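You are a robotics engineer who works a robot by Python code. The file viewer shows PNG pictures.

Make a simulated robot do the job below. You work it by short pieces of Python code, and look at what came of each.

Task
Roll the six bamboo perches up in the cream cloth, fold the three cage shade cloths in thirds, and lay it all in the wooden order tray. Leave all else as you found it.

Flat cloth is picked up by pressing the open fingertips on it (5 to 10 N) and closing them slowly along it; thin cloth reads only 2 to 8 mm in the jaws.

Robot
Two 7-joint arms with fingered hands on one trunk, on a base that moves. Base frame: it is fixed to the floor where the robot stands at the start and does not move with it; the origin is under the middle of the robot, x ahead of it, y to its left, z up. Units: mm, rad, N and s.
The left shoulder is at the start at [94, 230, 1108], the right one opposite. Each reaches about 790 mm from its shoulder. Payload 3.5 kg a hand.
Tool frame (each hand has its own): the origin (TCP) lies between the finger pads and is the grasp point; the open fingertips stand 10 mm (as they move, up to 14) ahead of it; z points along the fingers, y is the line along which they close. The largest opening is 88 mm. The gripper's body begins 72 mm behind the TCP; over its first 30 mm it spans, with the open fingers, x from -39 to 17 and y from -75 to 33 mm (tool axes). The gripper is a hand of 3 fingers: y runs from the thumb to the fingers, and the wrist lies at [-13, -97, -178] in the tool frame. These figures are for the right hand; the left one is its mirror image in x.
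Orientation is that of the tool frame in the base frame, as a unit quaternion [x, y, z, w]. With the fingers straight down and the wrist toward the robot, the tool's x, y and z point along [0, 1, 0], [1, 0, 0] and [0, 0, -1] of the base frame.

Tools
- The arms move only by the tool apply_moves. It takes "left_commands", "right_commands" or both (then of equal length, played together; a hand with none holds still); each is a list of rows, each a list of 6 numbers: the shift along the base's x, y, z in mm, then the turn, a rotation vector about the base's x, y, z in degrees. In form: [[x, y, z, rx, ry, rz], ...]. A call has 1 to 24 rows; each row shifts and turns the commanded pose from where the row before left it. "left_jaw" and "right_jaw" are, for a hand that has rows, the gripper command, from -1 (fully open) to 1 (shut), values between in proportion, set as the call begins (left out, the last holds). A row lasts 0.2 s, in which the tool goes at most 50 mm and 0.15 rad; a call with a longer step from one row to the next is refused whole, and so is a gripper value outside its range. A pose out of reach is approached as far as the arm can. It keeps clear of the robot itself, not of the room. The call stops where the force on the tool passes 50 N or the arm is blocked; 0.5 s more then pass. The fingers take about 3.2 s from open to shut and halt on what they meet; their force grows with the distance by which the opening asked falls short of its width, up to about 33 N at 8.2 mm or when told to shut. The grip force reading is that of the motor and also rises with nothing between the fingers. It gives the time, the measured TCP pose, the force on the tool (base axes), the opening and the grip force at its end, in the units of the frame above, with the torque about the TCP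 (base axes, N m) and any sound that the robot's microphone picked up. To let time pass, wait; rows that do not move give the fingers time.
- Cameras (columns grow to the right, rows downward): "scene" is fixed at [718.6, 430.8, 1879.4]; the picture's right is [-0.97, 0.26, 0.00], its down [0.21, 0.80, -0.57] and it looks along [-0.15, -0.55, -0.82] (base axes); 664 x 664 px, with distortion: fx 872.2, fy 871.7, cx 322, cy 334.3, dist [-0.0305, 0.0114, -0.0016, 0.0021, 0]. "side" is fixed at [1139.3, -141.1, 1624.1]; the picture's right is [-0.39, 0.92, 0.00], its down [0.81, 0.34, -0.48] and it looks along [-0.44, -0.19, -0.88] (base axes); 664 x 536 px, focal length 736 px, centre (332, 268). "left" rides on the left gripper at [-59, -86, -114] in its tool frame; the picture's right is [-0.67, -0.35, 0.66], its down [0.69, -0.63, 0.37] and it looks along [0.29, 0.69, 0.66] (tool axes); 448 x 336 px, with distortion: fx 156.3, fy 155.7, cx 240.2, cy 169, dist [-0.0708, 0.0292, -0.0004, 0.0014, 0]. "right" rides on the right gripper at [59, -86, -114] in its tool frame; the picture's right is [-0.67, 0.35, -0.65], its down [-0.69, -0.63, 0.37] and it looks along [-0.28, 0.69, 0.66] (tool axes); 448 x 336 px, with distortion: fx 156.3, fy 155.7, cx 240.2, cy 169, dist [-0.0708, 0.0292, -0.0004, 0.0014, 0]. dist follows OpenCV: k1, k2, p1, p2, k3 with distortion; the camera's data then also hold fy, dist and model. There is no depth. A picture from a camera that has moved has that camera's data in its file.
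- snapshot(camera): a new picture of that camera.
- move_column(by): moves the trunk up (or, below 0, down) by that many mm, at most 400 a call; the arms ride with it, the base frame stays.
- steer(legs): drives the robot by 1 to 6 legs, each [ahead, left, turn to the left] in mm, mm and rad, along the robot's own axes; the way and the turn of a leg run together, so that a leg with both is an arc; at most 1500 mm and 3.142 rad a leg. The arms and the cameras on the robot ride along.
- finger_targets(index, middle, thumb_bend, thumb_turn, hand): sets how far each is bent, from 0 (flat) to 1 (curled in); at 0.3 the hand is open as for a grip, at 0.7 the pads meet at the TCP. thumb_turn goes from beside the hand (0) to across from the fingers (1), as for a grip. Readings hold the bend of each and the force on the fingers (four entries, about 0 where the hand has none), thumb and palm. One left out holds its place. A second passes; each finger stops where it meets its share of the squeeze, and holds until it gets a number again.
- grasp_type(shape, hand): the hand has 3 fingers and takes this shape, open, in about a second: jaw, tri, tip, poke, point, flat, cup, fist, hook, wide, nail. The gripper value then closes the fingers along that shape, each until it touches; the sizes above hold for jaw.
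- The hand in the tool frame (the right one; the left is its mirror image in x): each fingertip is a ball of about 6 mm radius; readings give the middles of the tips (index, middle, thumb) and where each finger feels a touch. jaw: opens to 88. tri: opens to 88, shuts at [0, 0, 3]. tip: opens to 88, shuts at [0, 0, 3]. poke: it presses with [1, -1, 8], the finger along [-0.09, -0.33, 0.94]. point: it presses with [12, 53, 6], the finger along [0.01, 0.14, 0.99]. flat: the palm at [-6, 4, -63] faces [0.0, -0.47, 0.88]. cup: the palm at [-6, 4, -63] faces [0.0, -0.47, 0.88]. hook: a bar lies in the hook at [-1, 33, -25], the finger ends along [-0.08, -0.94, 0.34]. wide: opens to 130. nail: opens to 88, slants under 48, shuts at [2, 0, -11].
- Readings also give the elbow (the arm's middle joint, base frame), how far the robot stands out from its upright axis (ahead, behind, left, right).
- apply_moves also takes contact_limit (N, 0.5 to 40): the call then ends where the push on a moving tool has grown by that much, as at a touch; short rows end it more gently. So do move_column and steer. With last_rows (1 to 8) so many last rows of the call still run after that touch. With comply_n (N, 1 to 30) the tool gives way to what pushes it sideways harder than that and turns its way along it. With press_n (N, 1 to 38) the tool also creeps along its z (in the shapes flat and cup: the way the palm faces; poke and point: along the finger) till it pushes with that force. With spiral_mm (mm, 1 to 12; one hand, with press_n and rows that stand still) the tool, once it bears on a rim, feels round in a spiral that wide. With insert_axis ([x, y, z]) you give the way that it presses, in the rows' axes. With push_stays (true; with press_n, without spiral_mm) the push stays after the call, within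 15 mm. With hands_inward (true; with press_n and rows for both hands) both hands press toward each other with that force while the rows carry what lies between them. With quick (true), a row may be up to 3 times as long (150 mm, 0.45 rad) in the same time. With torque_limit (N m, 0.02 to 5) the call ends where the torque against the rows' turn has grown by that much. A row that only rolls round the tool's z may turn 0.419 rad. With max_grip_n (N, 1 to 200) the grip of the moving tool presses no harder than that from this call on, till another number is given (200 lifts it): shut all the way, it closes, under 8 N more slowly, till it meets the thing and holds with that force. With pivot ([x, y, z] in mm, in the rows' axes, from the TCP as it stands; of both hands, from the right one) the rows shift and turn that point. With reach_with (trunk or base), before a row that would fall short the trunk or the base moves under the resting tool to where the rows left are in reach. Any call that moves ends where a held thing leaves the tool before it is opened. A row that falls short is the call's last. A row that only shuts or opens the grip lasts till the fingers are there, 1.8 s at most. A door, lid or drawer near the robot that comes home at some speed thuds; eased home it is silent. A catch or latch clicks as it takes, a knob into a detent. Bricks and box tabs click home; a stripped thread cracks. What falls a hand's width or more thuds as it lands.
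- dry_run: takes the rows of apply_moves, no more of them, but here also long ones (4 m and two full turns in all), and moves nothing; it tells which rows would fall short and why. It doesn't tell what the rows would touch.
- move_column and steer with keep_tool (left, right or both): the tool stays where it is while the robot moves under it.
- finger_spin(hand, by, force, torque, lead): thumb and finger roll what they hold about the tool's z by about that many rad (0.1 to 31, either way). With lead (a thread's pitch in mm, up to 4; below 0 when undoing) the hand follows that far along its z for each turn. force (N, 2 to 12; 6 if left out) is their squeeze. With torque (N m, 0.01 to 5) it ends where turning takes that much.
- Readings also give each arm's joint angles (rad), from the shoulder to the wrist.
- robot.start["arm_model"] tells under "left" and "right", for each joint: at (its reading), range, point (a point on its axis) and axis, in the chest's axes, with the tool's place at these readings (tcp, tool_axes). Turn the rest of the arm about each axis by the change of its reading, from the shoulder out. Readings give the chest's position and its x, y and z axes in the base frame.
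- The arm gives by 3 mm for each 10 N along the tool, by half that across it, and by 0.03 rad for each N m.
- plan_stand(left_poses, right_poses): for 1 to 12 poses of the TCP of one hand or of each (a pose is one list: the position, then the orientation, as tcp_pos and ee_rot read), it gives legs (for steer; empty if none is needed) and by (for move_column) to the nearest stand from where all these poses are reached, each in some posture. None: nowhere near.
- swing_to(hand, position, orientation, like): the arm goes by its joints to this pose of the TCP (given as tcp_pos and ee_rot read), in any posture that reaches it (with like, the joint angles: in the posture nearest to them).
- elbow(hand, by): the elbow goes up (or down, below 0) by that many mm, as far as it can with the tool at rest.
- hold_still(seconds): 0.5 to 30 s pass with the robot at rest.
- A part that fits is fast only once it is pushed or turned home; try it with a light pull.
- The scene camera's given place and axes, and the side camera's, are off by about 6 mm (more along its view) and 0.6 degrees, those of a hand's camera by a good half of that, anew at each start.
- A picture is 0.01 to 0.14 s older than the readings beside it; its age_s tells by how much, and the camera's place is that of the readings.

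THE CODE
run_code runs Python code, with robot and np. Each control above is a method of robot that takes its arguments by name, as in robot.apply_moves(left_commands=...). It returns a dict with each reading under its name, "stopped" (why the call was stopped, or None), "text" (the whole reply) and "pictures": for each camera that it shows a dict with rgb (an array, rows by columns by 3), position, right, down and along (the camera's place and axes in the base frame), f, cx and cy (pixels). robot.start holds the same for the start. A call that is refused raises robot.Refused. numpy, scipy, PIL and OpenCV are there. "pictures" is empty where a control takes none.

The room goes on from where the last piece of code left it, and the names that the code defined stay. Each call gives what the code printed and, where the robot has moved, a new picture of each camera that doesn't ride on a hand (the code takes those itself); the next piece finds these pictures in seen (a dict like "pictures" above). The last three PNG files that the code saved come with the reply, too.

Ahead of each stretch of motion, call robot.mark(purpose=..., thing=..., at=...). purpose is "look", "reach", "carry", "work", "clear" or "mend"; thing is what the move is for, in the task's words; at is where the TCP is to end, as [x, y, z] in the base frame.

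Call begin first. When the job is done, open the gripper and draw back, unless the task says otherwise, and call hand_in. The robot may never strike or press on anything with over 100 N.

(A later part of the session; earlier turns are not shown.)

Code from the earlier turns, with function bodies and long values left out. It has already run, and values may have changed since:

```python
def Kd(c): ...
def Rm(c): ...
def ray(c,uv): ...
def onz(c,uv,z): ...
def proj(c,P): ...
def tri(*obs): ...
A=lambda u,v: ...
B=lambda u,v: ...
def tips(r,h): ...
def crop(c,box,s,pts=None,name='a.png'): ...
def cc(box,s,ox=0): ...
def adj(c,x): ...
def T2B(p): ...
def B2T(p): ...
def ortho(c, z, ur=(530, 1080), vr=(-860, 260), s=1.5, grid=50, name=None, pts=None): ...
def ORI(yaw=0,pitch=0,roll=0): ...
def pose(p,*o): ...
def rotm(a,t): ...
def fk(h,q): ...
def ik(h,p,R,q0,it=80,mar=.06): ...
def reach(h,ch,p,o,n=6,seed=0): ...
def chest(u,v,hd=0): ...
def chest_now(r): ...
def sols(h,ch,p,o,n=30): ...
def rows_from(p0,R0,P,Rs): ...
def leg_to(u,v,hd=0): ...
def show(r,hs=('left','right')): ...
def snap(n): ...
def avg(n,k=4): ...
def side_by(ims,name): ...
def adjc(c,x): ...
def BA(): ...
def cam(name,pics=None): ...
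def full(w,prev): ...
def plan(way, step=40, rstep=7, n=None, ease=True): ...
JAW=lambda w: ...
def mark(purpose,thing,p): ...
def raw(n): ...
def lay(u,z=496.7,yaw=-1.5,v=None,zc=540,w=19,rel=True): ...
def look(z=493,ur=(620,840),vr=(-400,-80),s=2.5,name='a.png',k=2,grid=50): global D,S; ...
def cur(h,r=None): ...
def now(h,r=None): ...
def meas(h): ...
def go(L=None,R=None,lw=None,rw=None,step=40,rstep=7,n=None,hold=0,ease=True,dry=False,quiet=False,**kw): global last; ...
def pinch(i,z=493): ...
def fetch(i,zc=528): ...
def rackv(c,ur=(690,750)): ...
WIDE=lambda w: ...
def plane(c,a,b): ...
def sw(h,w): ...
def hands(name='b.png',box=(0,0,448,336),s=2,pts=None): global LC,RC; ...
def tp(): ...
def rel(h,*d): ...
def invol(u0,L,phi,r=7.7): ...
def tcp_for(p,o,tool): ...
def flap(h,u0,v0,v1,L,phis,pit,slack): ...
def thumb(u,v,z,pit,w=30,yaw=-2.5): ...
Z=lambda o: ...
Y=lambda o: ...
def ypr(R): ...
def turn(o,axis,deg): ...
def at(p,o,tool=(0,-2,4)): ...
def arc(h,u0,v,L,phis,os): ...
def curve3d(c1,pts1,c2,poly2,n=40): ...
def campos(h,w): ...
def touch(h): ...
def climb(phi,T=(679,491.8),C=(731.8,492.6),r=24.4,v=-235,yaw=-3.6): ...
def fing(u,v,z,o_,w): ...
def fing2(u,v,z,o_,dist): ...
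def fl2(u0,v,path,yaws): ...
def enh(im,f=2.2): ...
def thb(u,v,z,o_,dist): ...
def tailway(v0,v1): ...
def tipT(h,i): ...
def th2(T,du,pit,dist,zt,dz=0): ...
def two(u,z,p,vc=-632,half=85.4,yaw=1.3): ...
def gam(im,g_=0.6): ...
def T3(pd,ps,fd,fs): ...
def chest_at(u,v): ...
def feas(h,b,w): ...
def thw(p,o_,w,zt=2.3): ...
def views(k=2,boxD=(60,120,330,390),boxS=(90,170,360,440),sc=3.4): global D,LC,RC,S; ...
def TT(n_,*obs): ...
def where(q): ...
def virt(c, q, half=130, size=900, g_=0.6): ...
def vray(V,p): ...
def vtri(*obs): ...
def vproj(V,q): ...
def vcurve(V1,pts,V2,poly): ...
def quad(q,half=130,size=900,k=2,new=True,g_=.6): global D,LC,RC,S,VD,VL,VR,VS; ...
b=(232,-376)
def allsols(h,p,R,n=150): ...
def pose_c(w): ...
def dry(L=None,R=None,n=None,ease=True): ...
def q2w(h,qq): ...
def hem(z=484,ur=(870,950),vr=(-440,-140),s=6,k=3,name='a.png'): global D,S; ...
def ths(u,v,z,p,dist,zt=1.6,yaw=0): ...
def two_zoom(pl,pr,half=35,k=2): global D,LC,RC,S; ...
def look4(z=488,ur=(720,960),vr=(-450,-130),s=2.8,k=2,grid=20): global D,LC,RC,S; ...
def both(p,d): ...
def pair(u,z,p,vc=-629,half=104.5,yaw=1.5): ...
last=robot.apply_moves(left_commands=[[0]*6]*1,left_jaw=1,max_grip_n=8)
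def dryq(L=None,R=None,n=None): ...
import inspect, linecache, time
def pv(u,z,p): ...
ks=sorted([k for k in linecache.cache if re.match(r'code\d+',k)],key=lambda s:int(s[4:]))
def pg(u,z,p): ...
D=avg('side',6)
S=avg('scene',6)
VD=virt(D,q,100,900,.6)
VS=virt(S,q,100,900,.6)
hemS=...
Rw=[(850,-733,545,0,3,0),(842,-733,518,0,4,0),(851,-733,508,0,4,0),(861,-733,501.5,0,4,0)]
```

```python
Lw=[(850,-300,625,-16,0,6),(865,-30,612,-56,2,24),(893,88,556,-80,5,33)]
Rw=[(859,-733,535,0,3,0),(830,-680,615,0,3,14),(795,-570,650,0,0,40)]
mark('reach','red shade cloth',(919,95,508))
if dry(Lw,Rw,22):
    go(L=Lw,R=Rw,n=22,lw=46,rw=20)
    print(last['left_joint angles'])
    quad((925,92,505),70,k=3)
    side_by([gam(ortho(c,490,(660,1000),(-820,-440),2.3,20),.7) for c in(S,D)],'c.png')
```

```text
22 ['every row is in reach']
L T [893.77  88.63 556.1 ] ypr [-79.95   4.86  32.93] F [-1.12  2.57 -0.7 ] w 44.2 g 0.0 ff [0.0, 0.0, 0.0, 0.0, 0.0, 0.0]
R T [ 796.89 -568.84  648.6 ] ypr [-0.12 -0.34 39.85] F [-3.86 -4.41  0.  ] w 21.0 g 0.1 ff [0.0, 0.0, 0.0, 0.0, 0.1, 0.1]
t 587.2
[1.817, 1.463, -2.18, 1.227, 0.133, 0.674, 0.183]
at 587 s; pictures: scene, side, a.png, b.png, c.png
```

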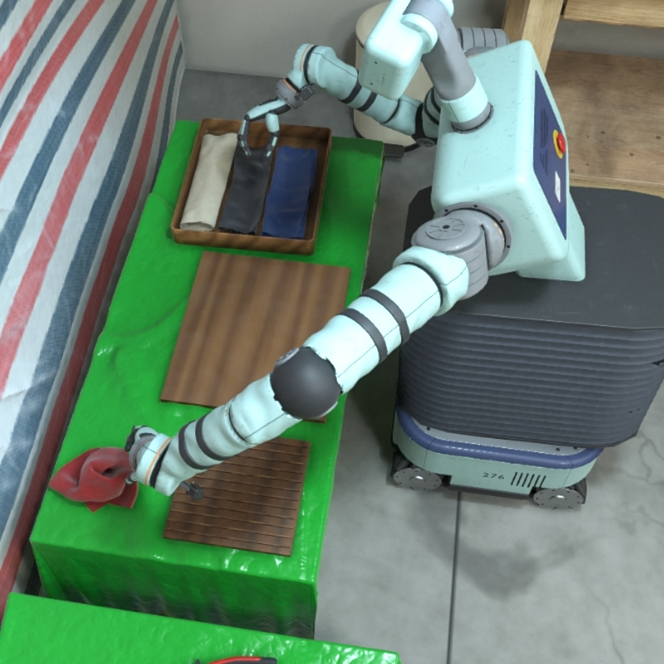

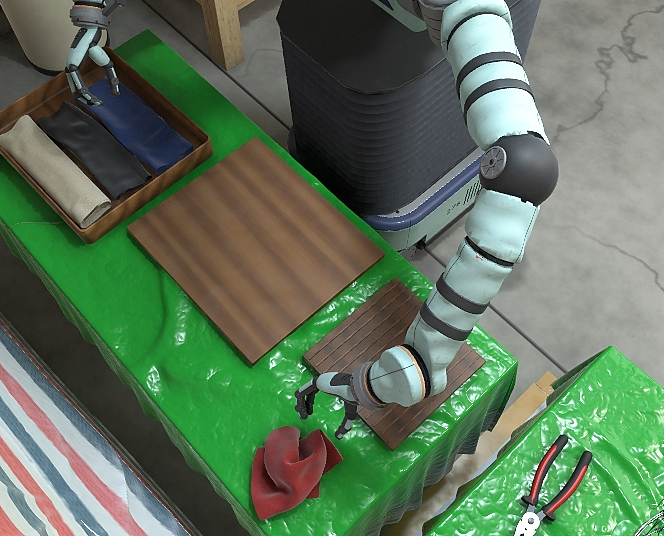

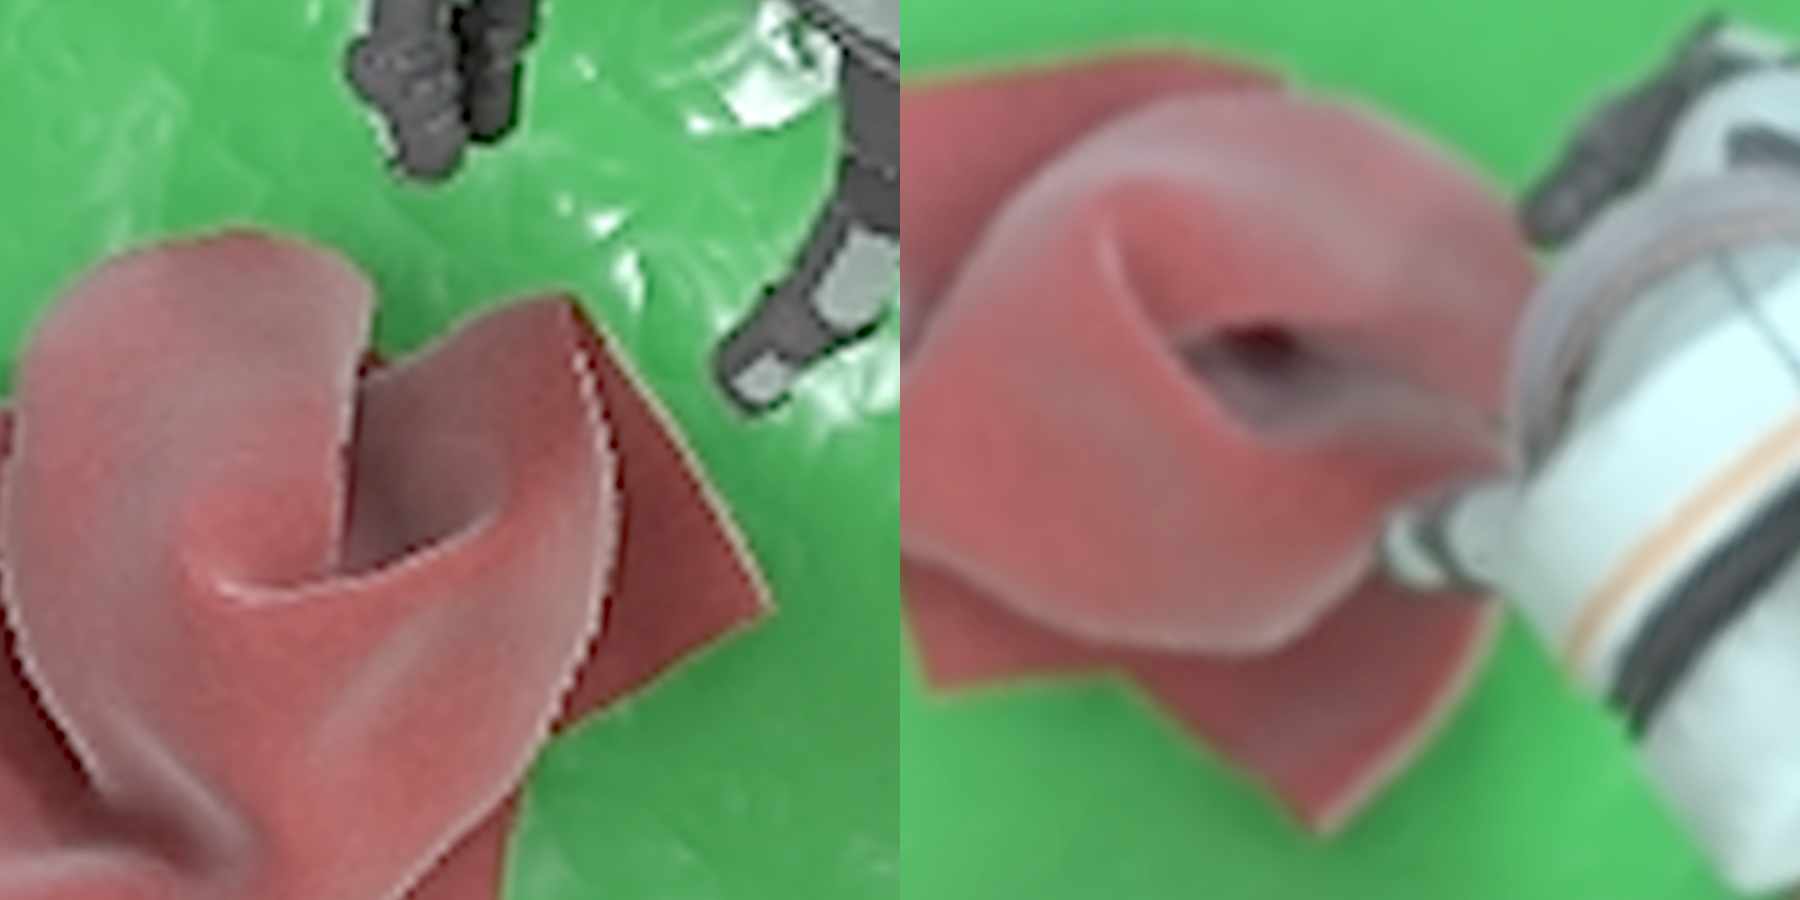

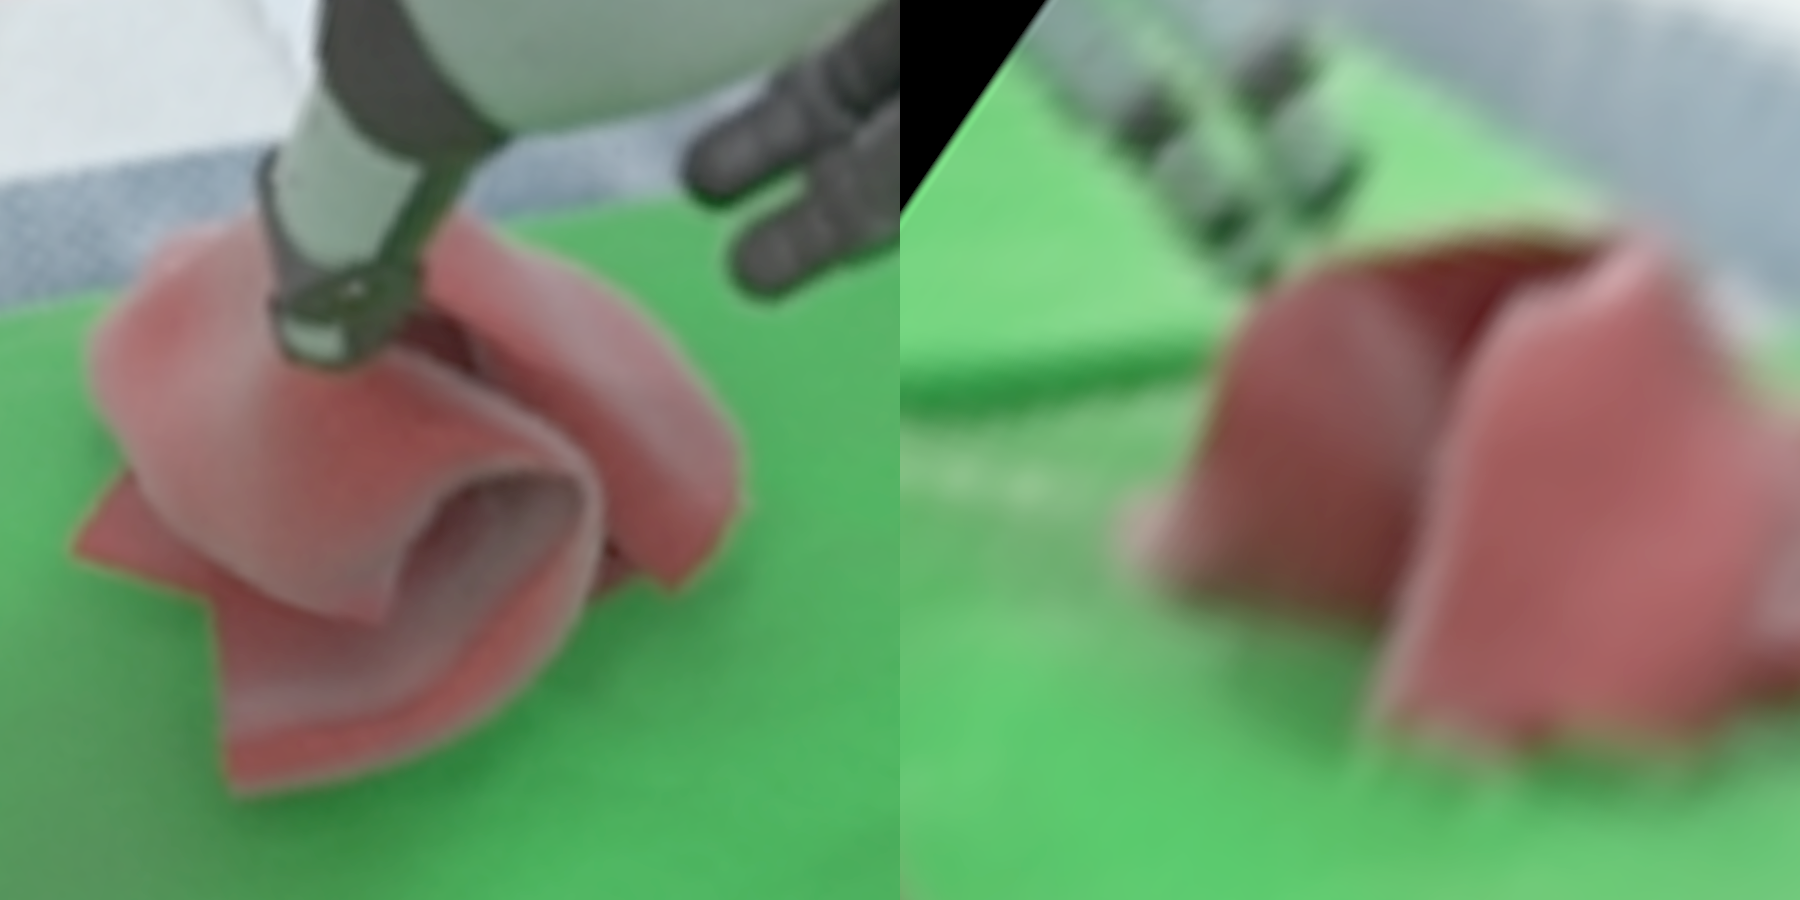

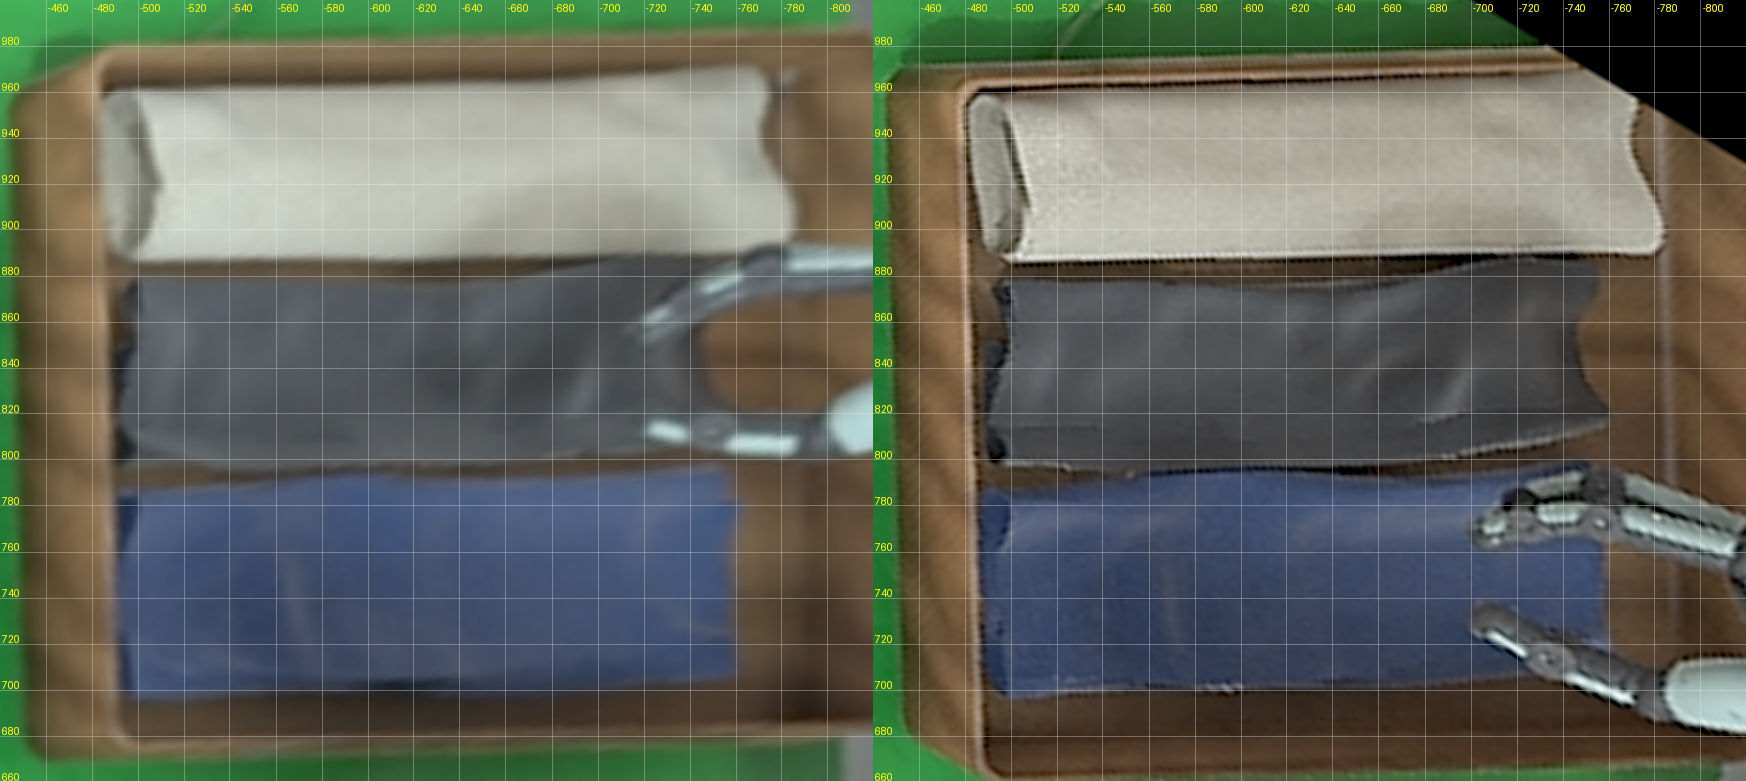

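```python
hemL=[(590,490),(560,470),(500,470),(450,485),(415,540),(385,622),(300,605),(220,570),(150,500),(100,410),(85,350)]
print('B',vtri((VD,(775,605)),(VS,(422,835)),(VL,(232,798))))
print('hem\n',vcurve(VD,[(570,300),(580,350),(605,420),(618,500),(608,600),(570,700),(520,780),(450,840)],VL,hemL))
print('ridge\n',vcurve(VD,[(500,500),(470,535),(400,570),(340,590)],VL,[(570,450),(500,395),(440,365),(400,345),(370,320)]))
print('lobe2',vtri((VD,(372,295)),(VL,(675,592))))
w=(920,96,507,-84,4,33)
for x,y in((0,-28),(-5,28),(9,28)):
    p=np.array(w[:3])+B2T(ORI(*w[3:]).apply([x,y,2]));print(p.round(1),vproj(VD,p).round(),vproj(VL,p).round())
```

```text
B (array([895.2, 136.8, 476.6]), [0.9, 1.5, 0.9])
hem
 [[898.1  86.9 519.5   0.9]
 [901.5  94.  518.4   1.3]
 [903.7 103.6 510.3   0.3]
 [906.7 111.5 492.2   0.8]
 [917.6 123.4 491.8   1. ]
 [932.2 133.  493.4   1. ]
 [948.8 141.9 513.1   0.6]
 [961.6 141.2 502.3   0.1]]
ridge
 [[927.4 108.  529.2  31.9]
 [933.6 108.7 524.5  48.5]
 [944.5 105.4 517.9  44.4]
 [953.  101.3 512.4  33.1]]
lobe2 (array([914.2,  55.9, 472.3]), [1.0, 1.0])
[918.2 124.  507.3] [609. 581.] [258. 511.]
[919.8  68.2 500.7] [386. 320.] [601. 459.]
[931.5  68.9 508.3] [328. 354.] [569. 381.]
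at 587 s; pictures: none, as the robot has not moved
```

```python
Lw=[(908,94,528,-83,4,33),(919,95,504,-84,4,33)]
if dry(Lw,None,7):
    go(L=Lw,n=7)
    print([tipT('left',i).round(1) for i in range(3)])
    quad((920,95,505),60,k=2)
```

```text
7 ['every row is in reach']
L T [919.32  95.1  503.9 ] ypr [-83.75   3.86  33.05] F [-0.71  2.63 -1.  ] w 44.2 g 0.0 ff [0.0, 0.0, 0.0, 0.0, 0.0, 0.1]
t 589.5
[array([920.6,  66.2, 497.1]), array([931.1,  66.6, 504.8]), array([917.2, 125.6, 503.7])]
at 589 s; pictures: scene, side, a.png, b.png
```

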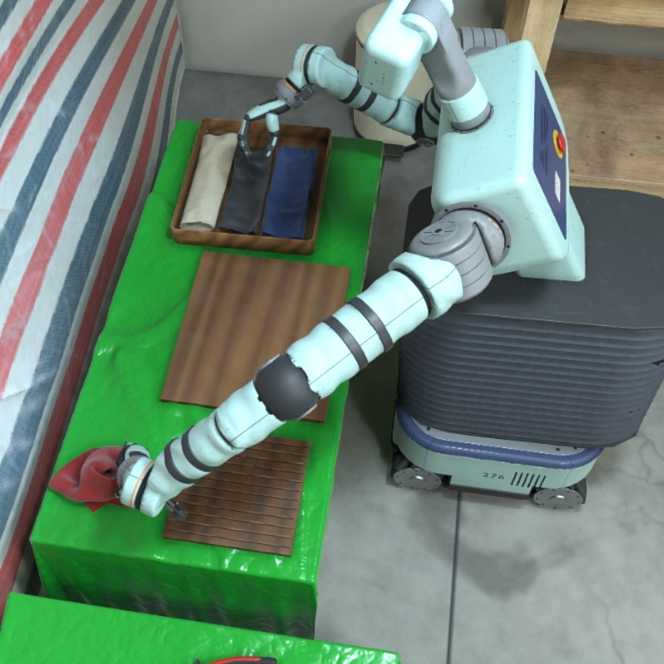

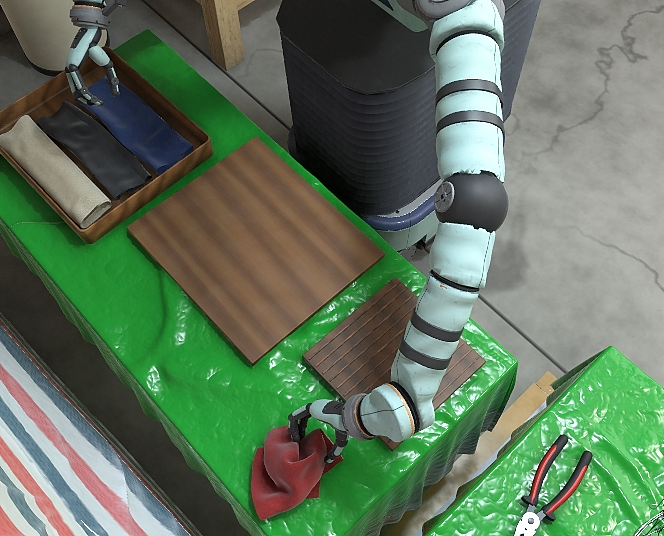

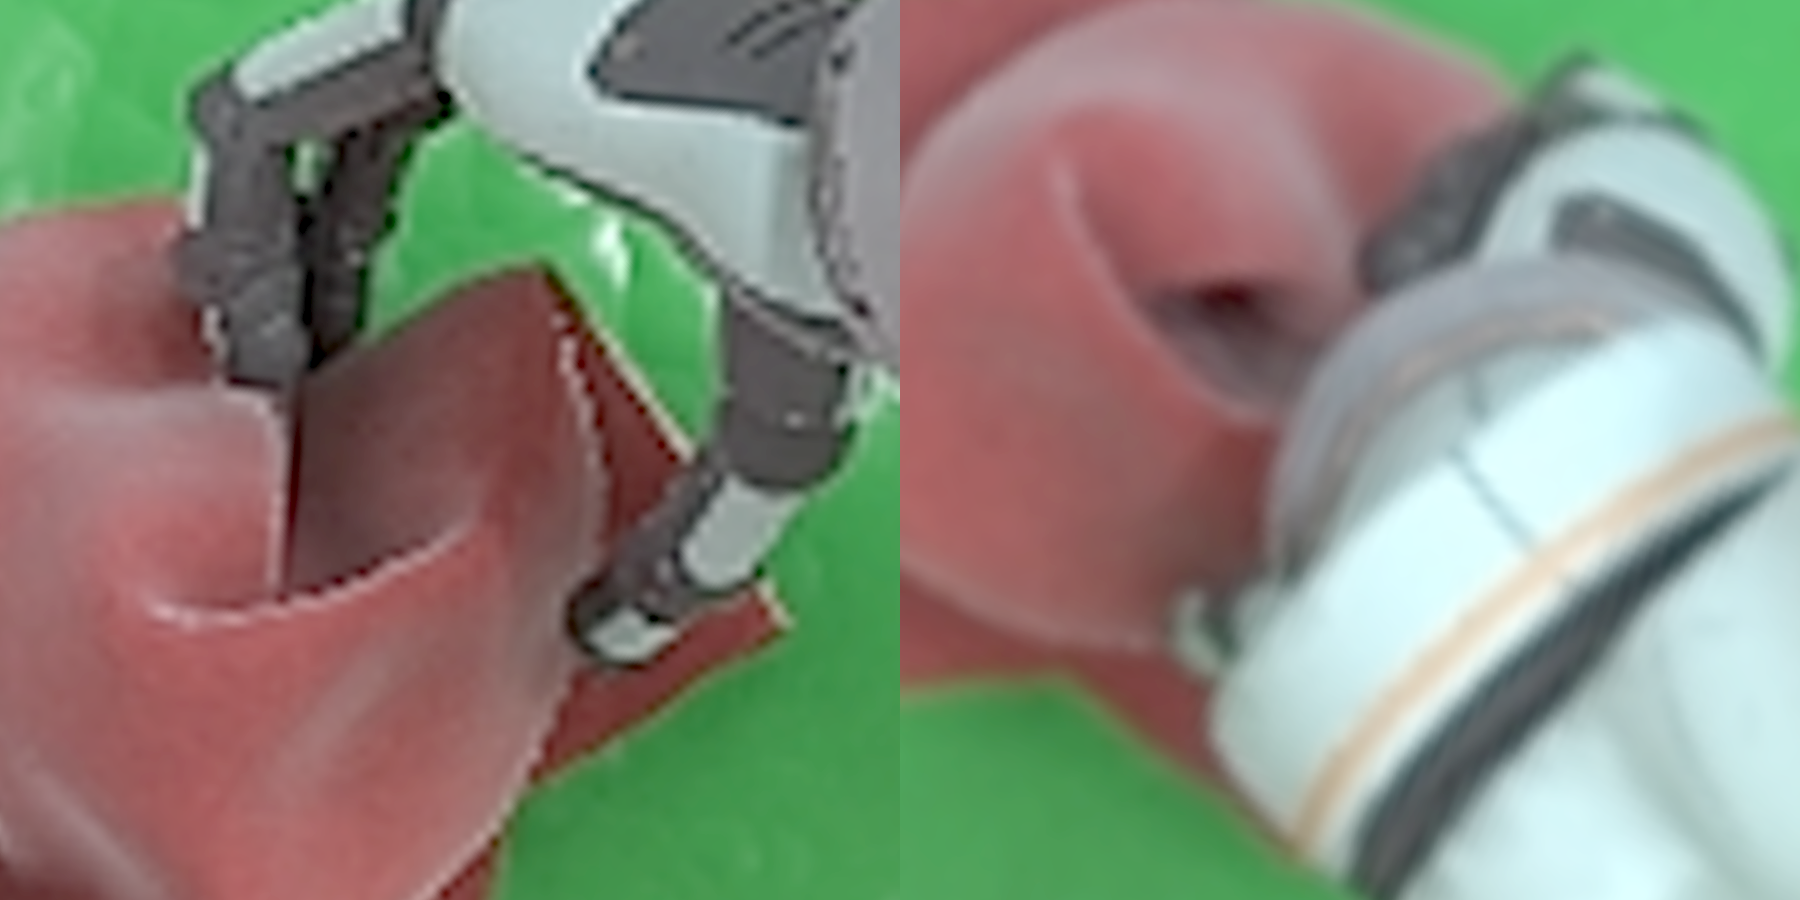

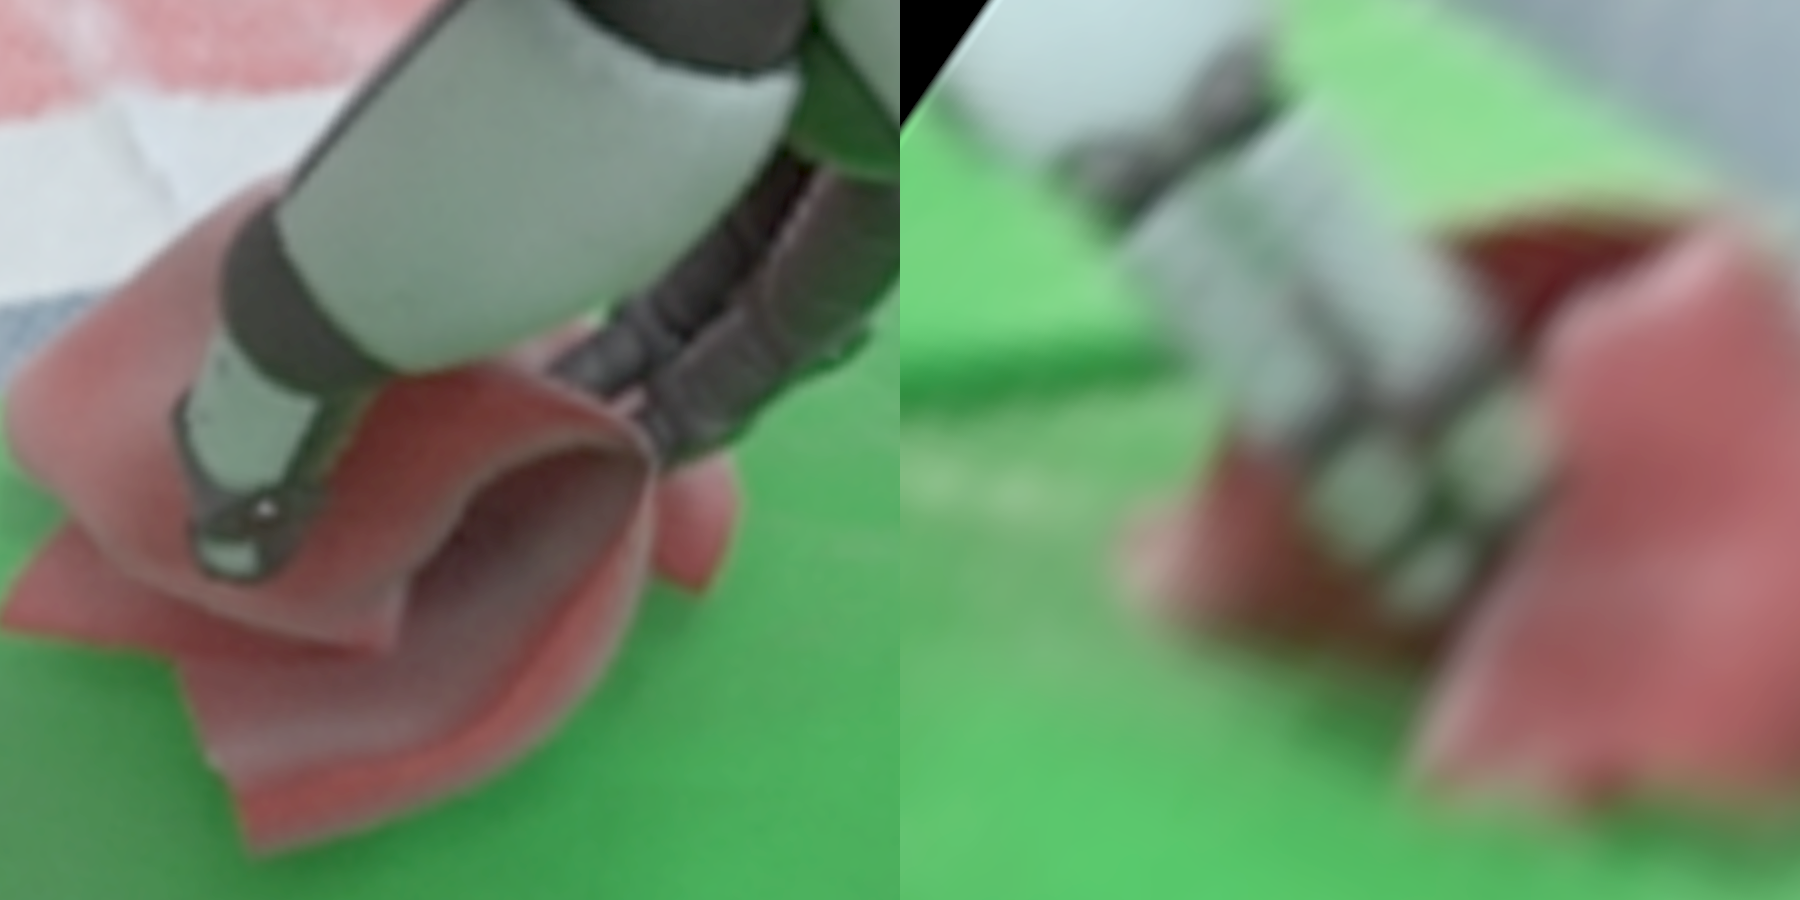

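```python
go(L=[(916,96,506,-86,4,33)],n=2,lw=0,max_grip_n=8,quiet=True)
if last['left_gripper_width']>9 or last['left_grip_force']<6: last=robot.apply_moves(left_commands=[[0]*6]*1,left_jaw=1)
show(last,('left',))
quad((920,95,505),60,k=2)
```

```text
L T [916.42  96.24 505.9 ] ypr [-85.95   3.78  32.98] F [-0.07  2.15 -1.1 ] w 0.0 g 2.5 ff [0.1, 0.0, 0.0, 0.0, 0.1, 0.0]
t 591.3
at 591 s; pictures: scene, side, a.png, b.png
```

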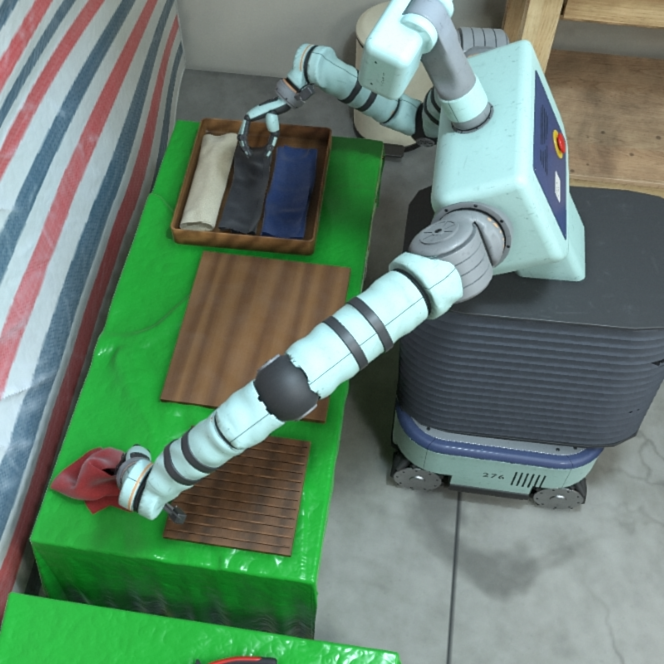

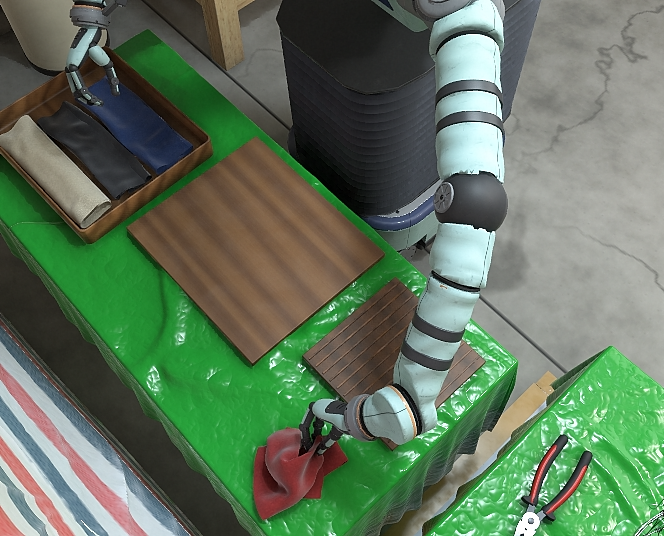

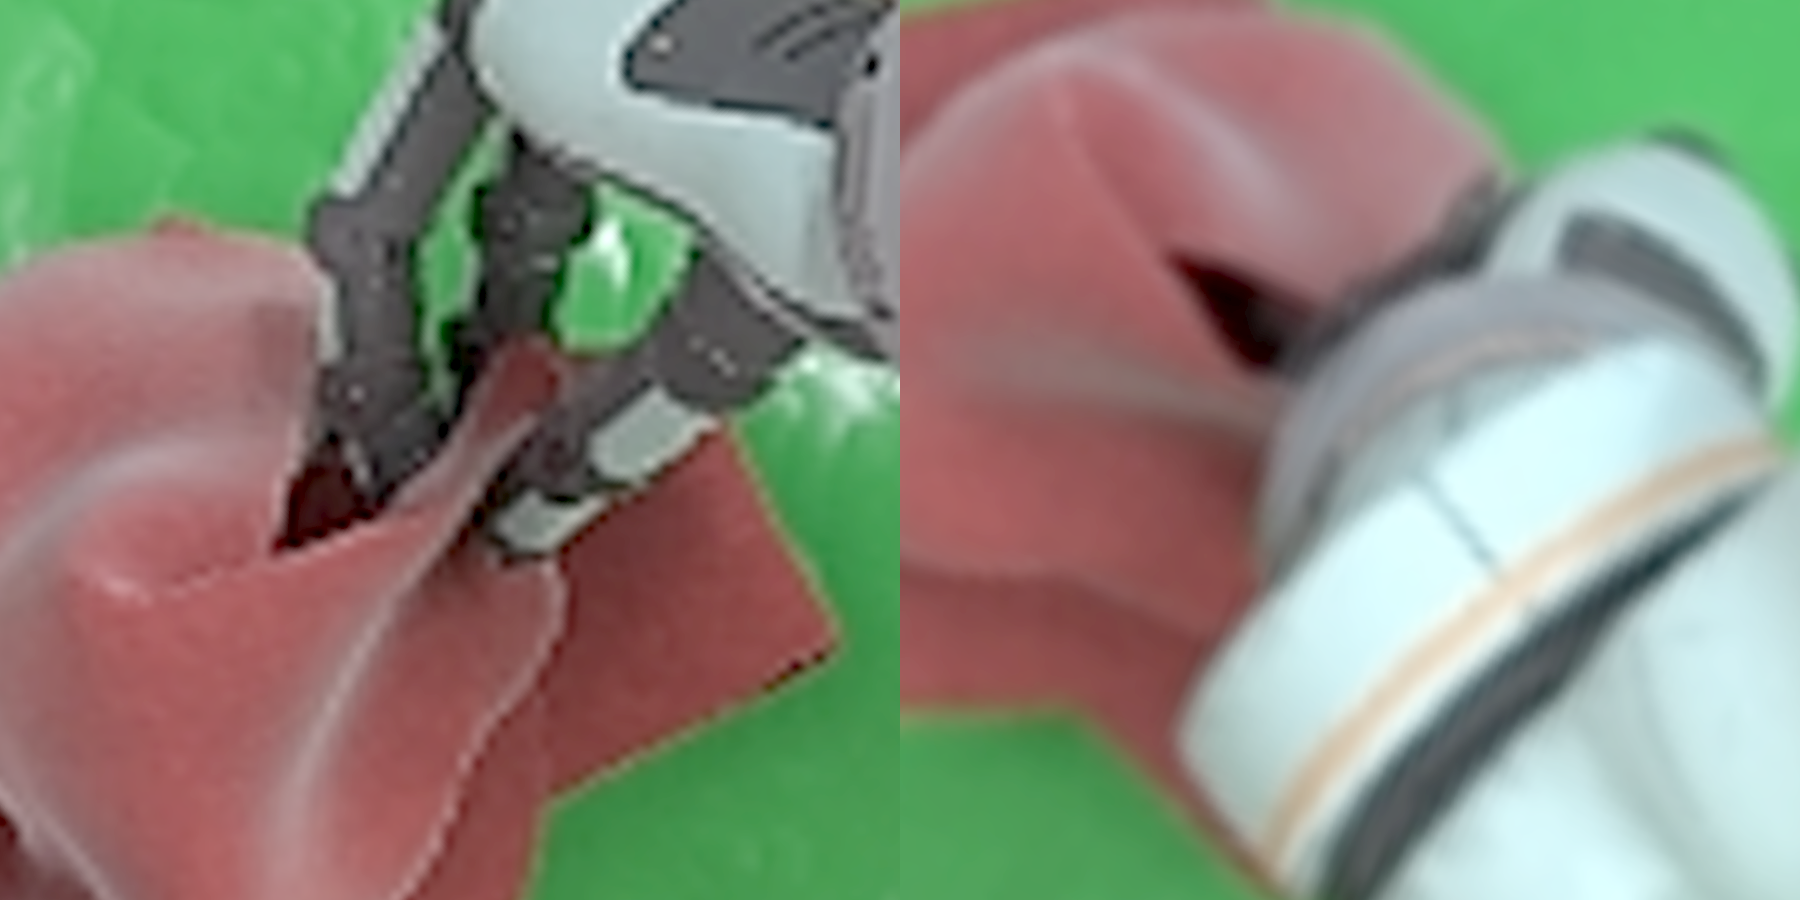

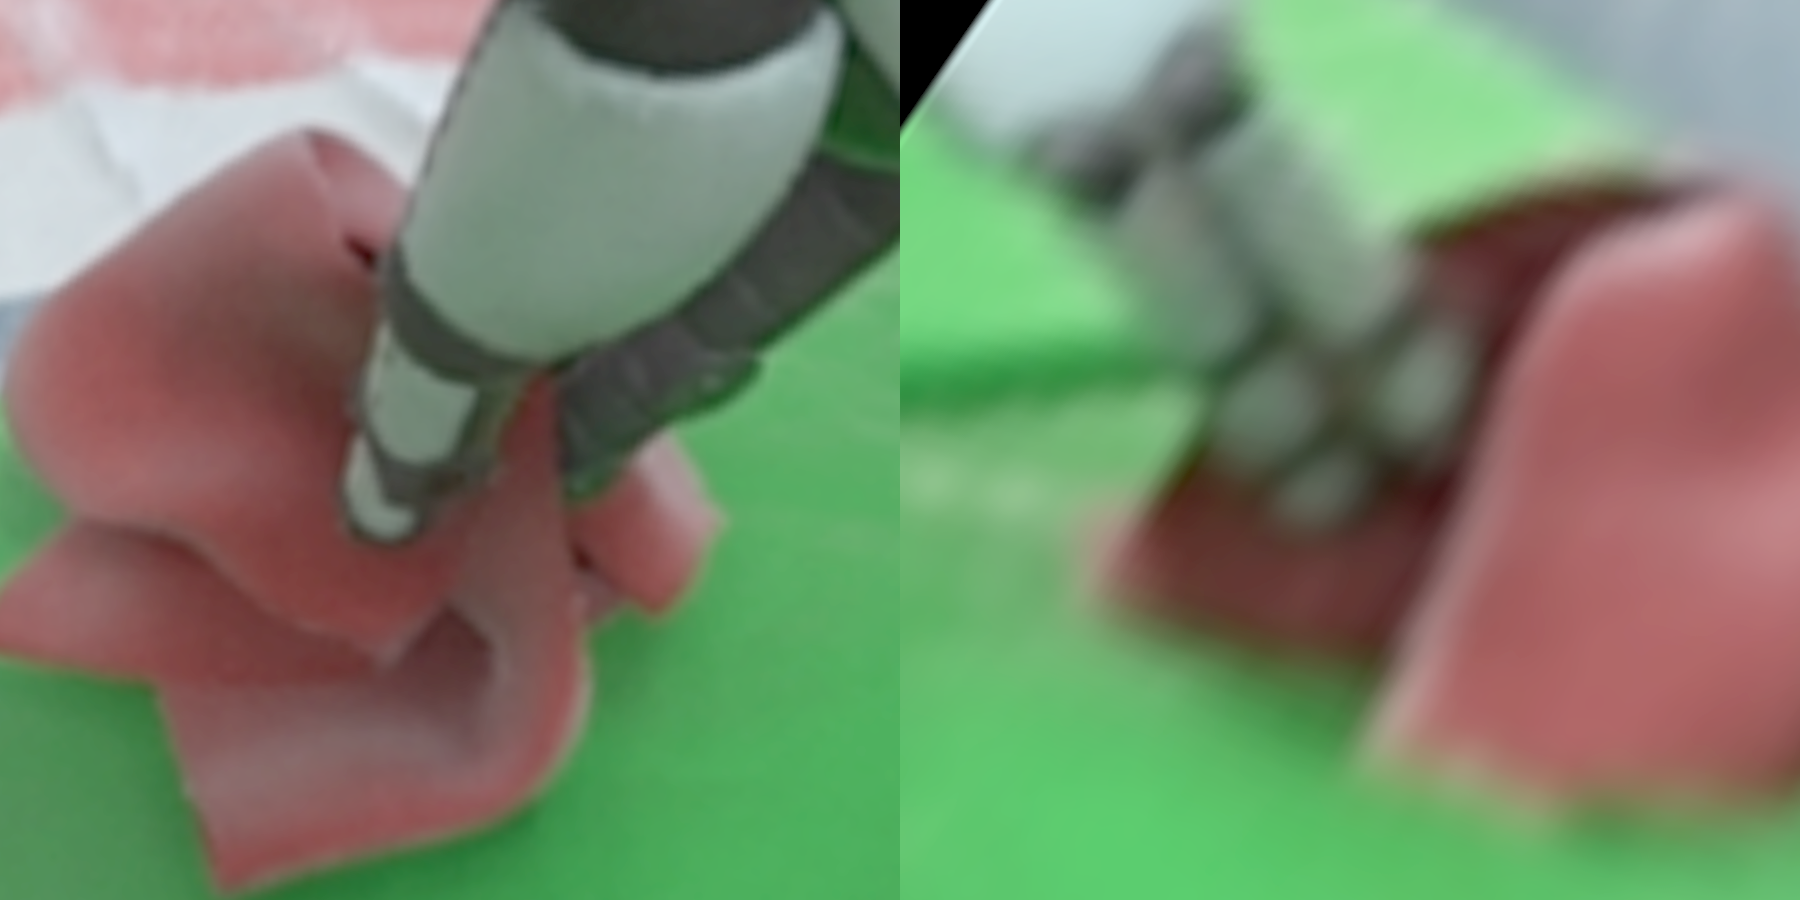

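```python
last=robot.hold_still(seconds=0.5);show(last,('left',))
print([tipT('left',i).round(1) for i in range(3)])
print(last['text'])
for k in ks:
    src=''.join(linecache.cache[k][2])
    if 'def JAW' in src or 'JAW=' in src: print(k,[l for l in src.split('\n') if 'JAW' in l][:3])
```

```text
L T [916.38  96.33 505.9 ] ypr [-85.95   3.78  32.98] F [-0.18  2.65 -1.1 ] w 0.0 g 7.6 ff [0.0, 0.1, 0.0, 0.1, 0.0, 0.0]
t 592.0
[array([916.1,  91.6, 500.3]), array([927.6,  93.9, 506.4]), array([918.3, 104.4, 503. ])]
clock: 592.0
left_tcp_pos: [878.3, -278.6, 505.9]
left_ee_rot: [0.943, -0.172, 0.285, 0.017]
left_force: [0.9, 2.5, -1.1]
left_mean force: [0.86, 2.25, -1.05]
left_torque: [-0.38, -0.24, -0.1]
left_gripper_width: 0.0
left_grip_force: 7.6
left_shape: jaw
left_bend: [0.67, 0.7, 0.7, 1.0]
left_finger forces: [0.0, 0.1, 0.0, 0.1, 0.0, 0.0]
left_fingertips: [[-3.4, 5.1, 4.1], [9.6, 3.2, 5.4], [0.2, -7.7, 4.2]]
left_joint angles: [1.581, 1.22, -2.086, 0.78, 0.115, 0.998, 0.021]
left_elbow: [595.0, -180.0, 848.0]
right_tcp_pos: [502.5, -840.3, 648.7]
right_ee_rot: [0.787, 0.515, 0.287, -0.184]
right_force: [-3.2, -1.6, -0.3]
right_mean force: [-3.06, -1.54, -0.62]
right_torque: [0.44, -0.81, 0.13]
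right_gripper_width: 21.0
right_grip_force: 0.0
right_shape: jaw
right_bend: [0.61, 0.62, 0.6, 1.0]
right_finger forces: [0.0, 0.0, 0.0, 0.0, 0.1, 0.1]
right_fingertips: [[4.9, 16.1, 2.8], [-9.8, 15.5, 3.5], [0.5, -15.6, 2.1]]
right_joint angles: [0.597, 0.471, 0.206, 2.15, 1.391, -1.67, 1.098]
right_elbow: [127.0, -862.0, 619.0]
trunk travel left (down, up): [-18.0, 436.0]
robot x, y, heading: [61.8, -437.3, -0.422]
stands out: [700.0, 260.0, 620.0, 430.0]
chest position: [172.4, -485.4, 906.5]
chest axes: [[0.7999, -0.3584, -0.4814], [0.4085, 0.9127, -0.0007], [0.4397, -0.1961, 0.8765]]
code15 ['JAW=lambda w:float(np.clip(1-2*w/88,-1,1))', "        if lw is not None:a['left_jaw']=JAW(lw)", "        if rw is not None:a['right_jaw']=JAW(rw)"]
at 592 s; pictures: scene, side
```

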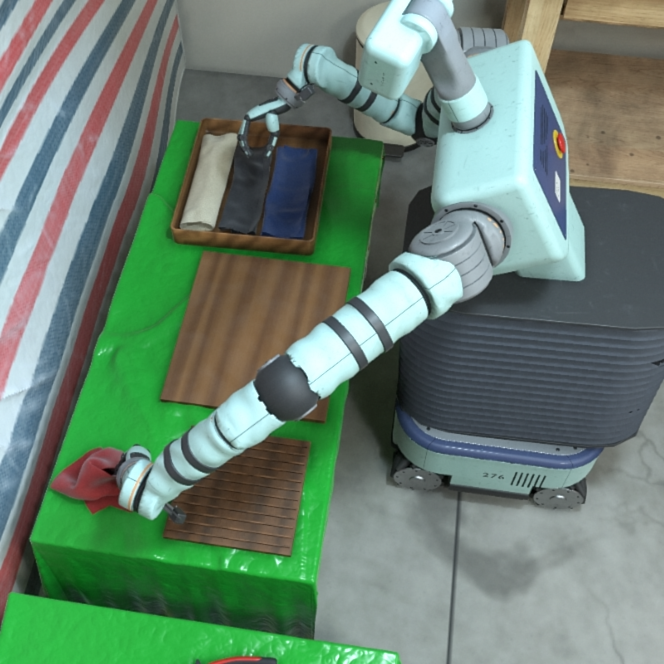

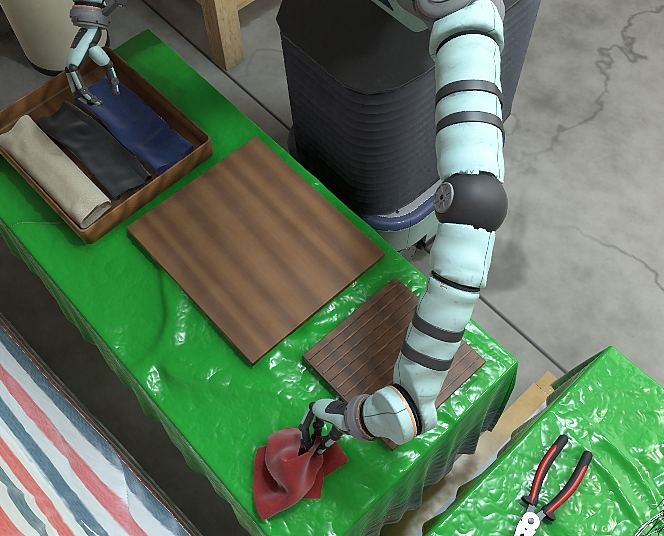

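```python
Lw=[(914,93,570,-83,0,31),(905,50,700,-74,-10,23),(882,-110,832,-54,-30,9),(850,-290,885,-35,-45,0)]
mark('carry','red shade cloth',Lw[-1])
rows=plan({'left':Lw},40,7,24,True)['left'];print(np.round([np.linalg.norm(r[:3]) for r in rows]))
if dry(Lw,None,24):
    go(L=Lw[:2],n=12,quiet=True);show(last,('left',))
    quad((915,60,600),150,k=1)
```

```text
[15. 27. 26. 27. 28. 28. 27. 25. 24. 26. 27. 28. 28. 28. 27. 26. 25. 26. 26. 27. 27. 27. 21. 10.]
24 ['every row is in reach']
L T [905.28  49.79 700.4 ] ypr [-74.07 -10.19  22.6 ] F [ 0.14  1.92 -2.  ] w 0.0 g 8.2 ff [0.0, 0.0, 0.0, 0.1, 0.0, 0.1]
t 595.0
at 596 s; pictures: scene, side, a.png, b.png
```

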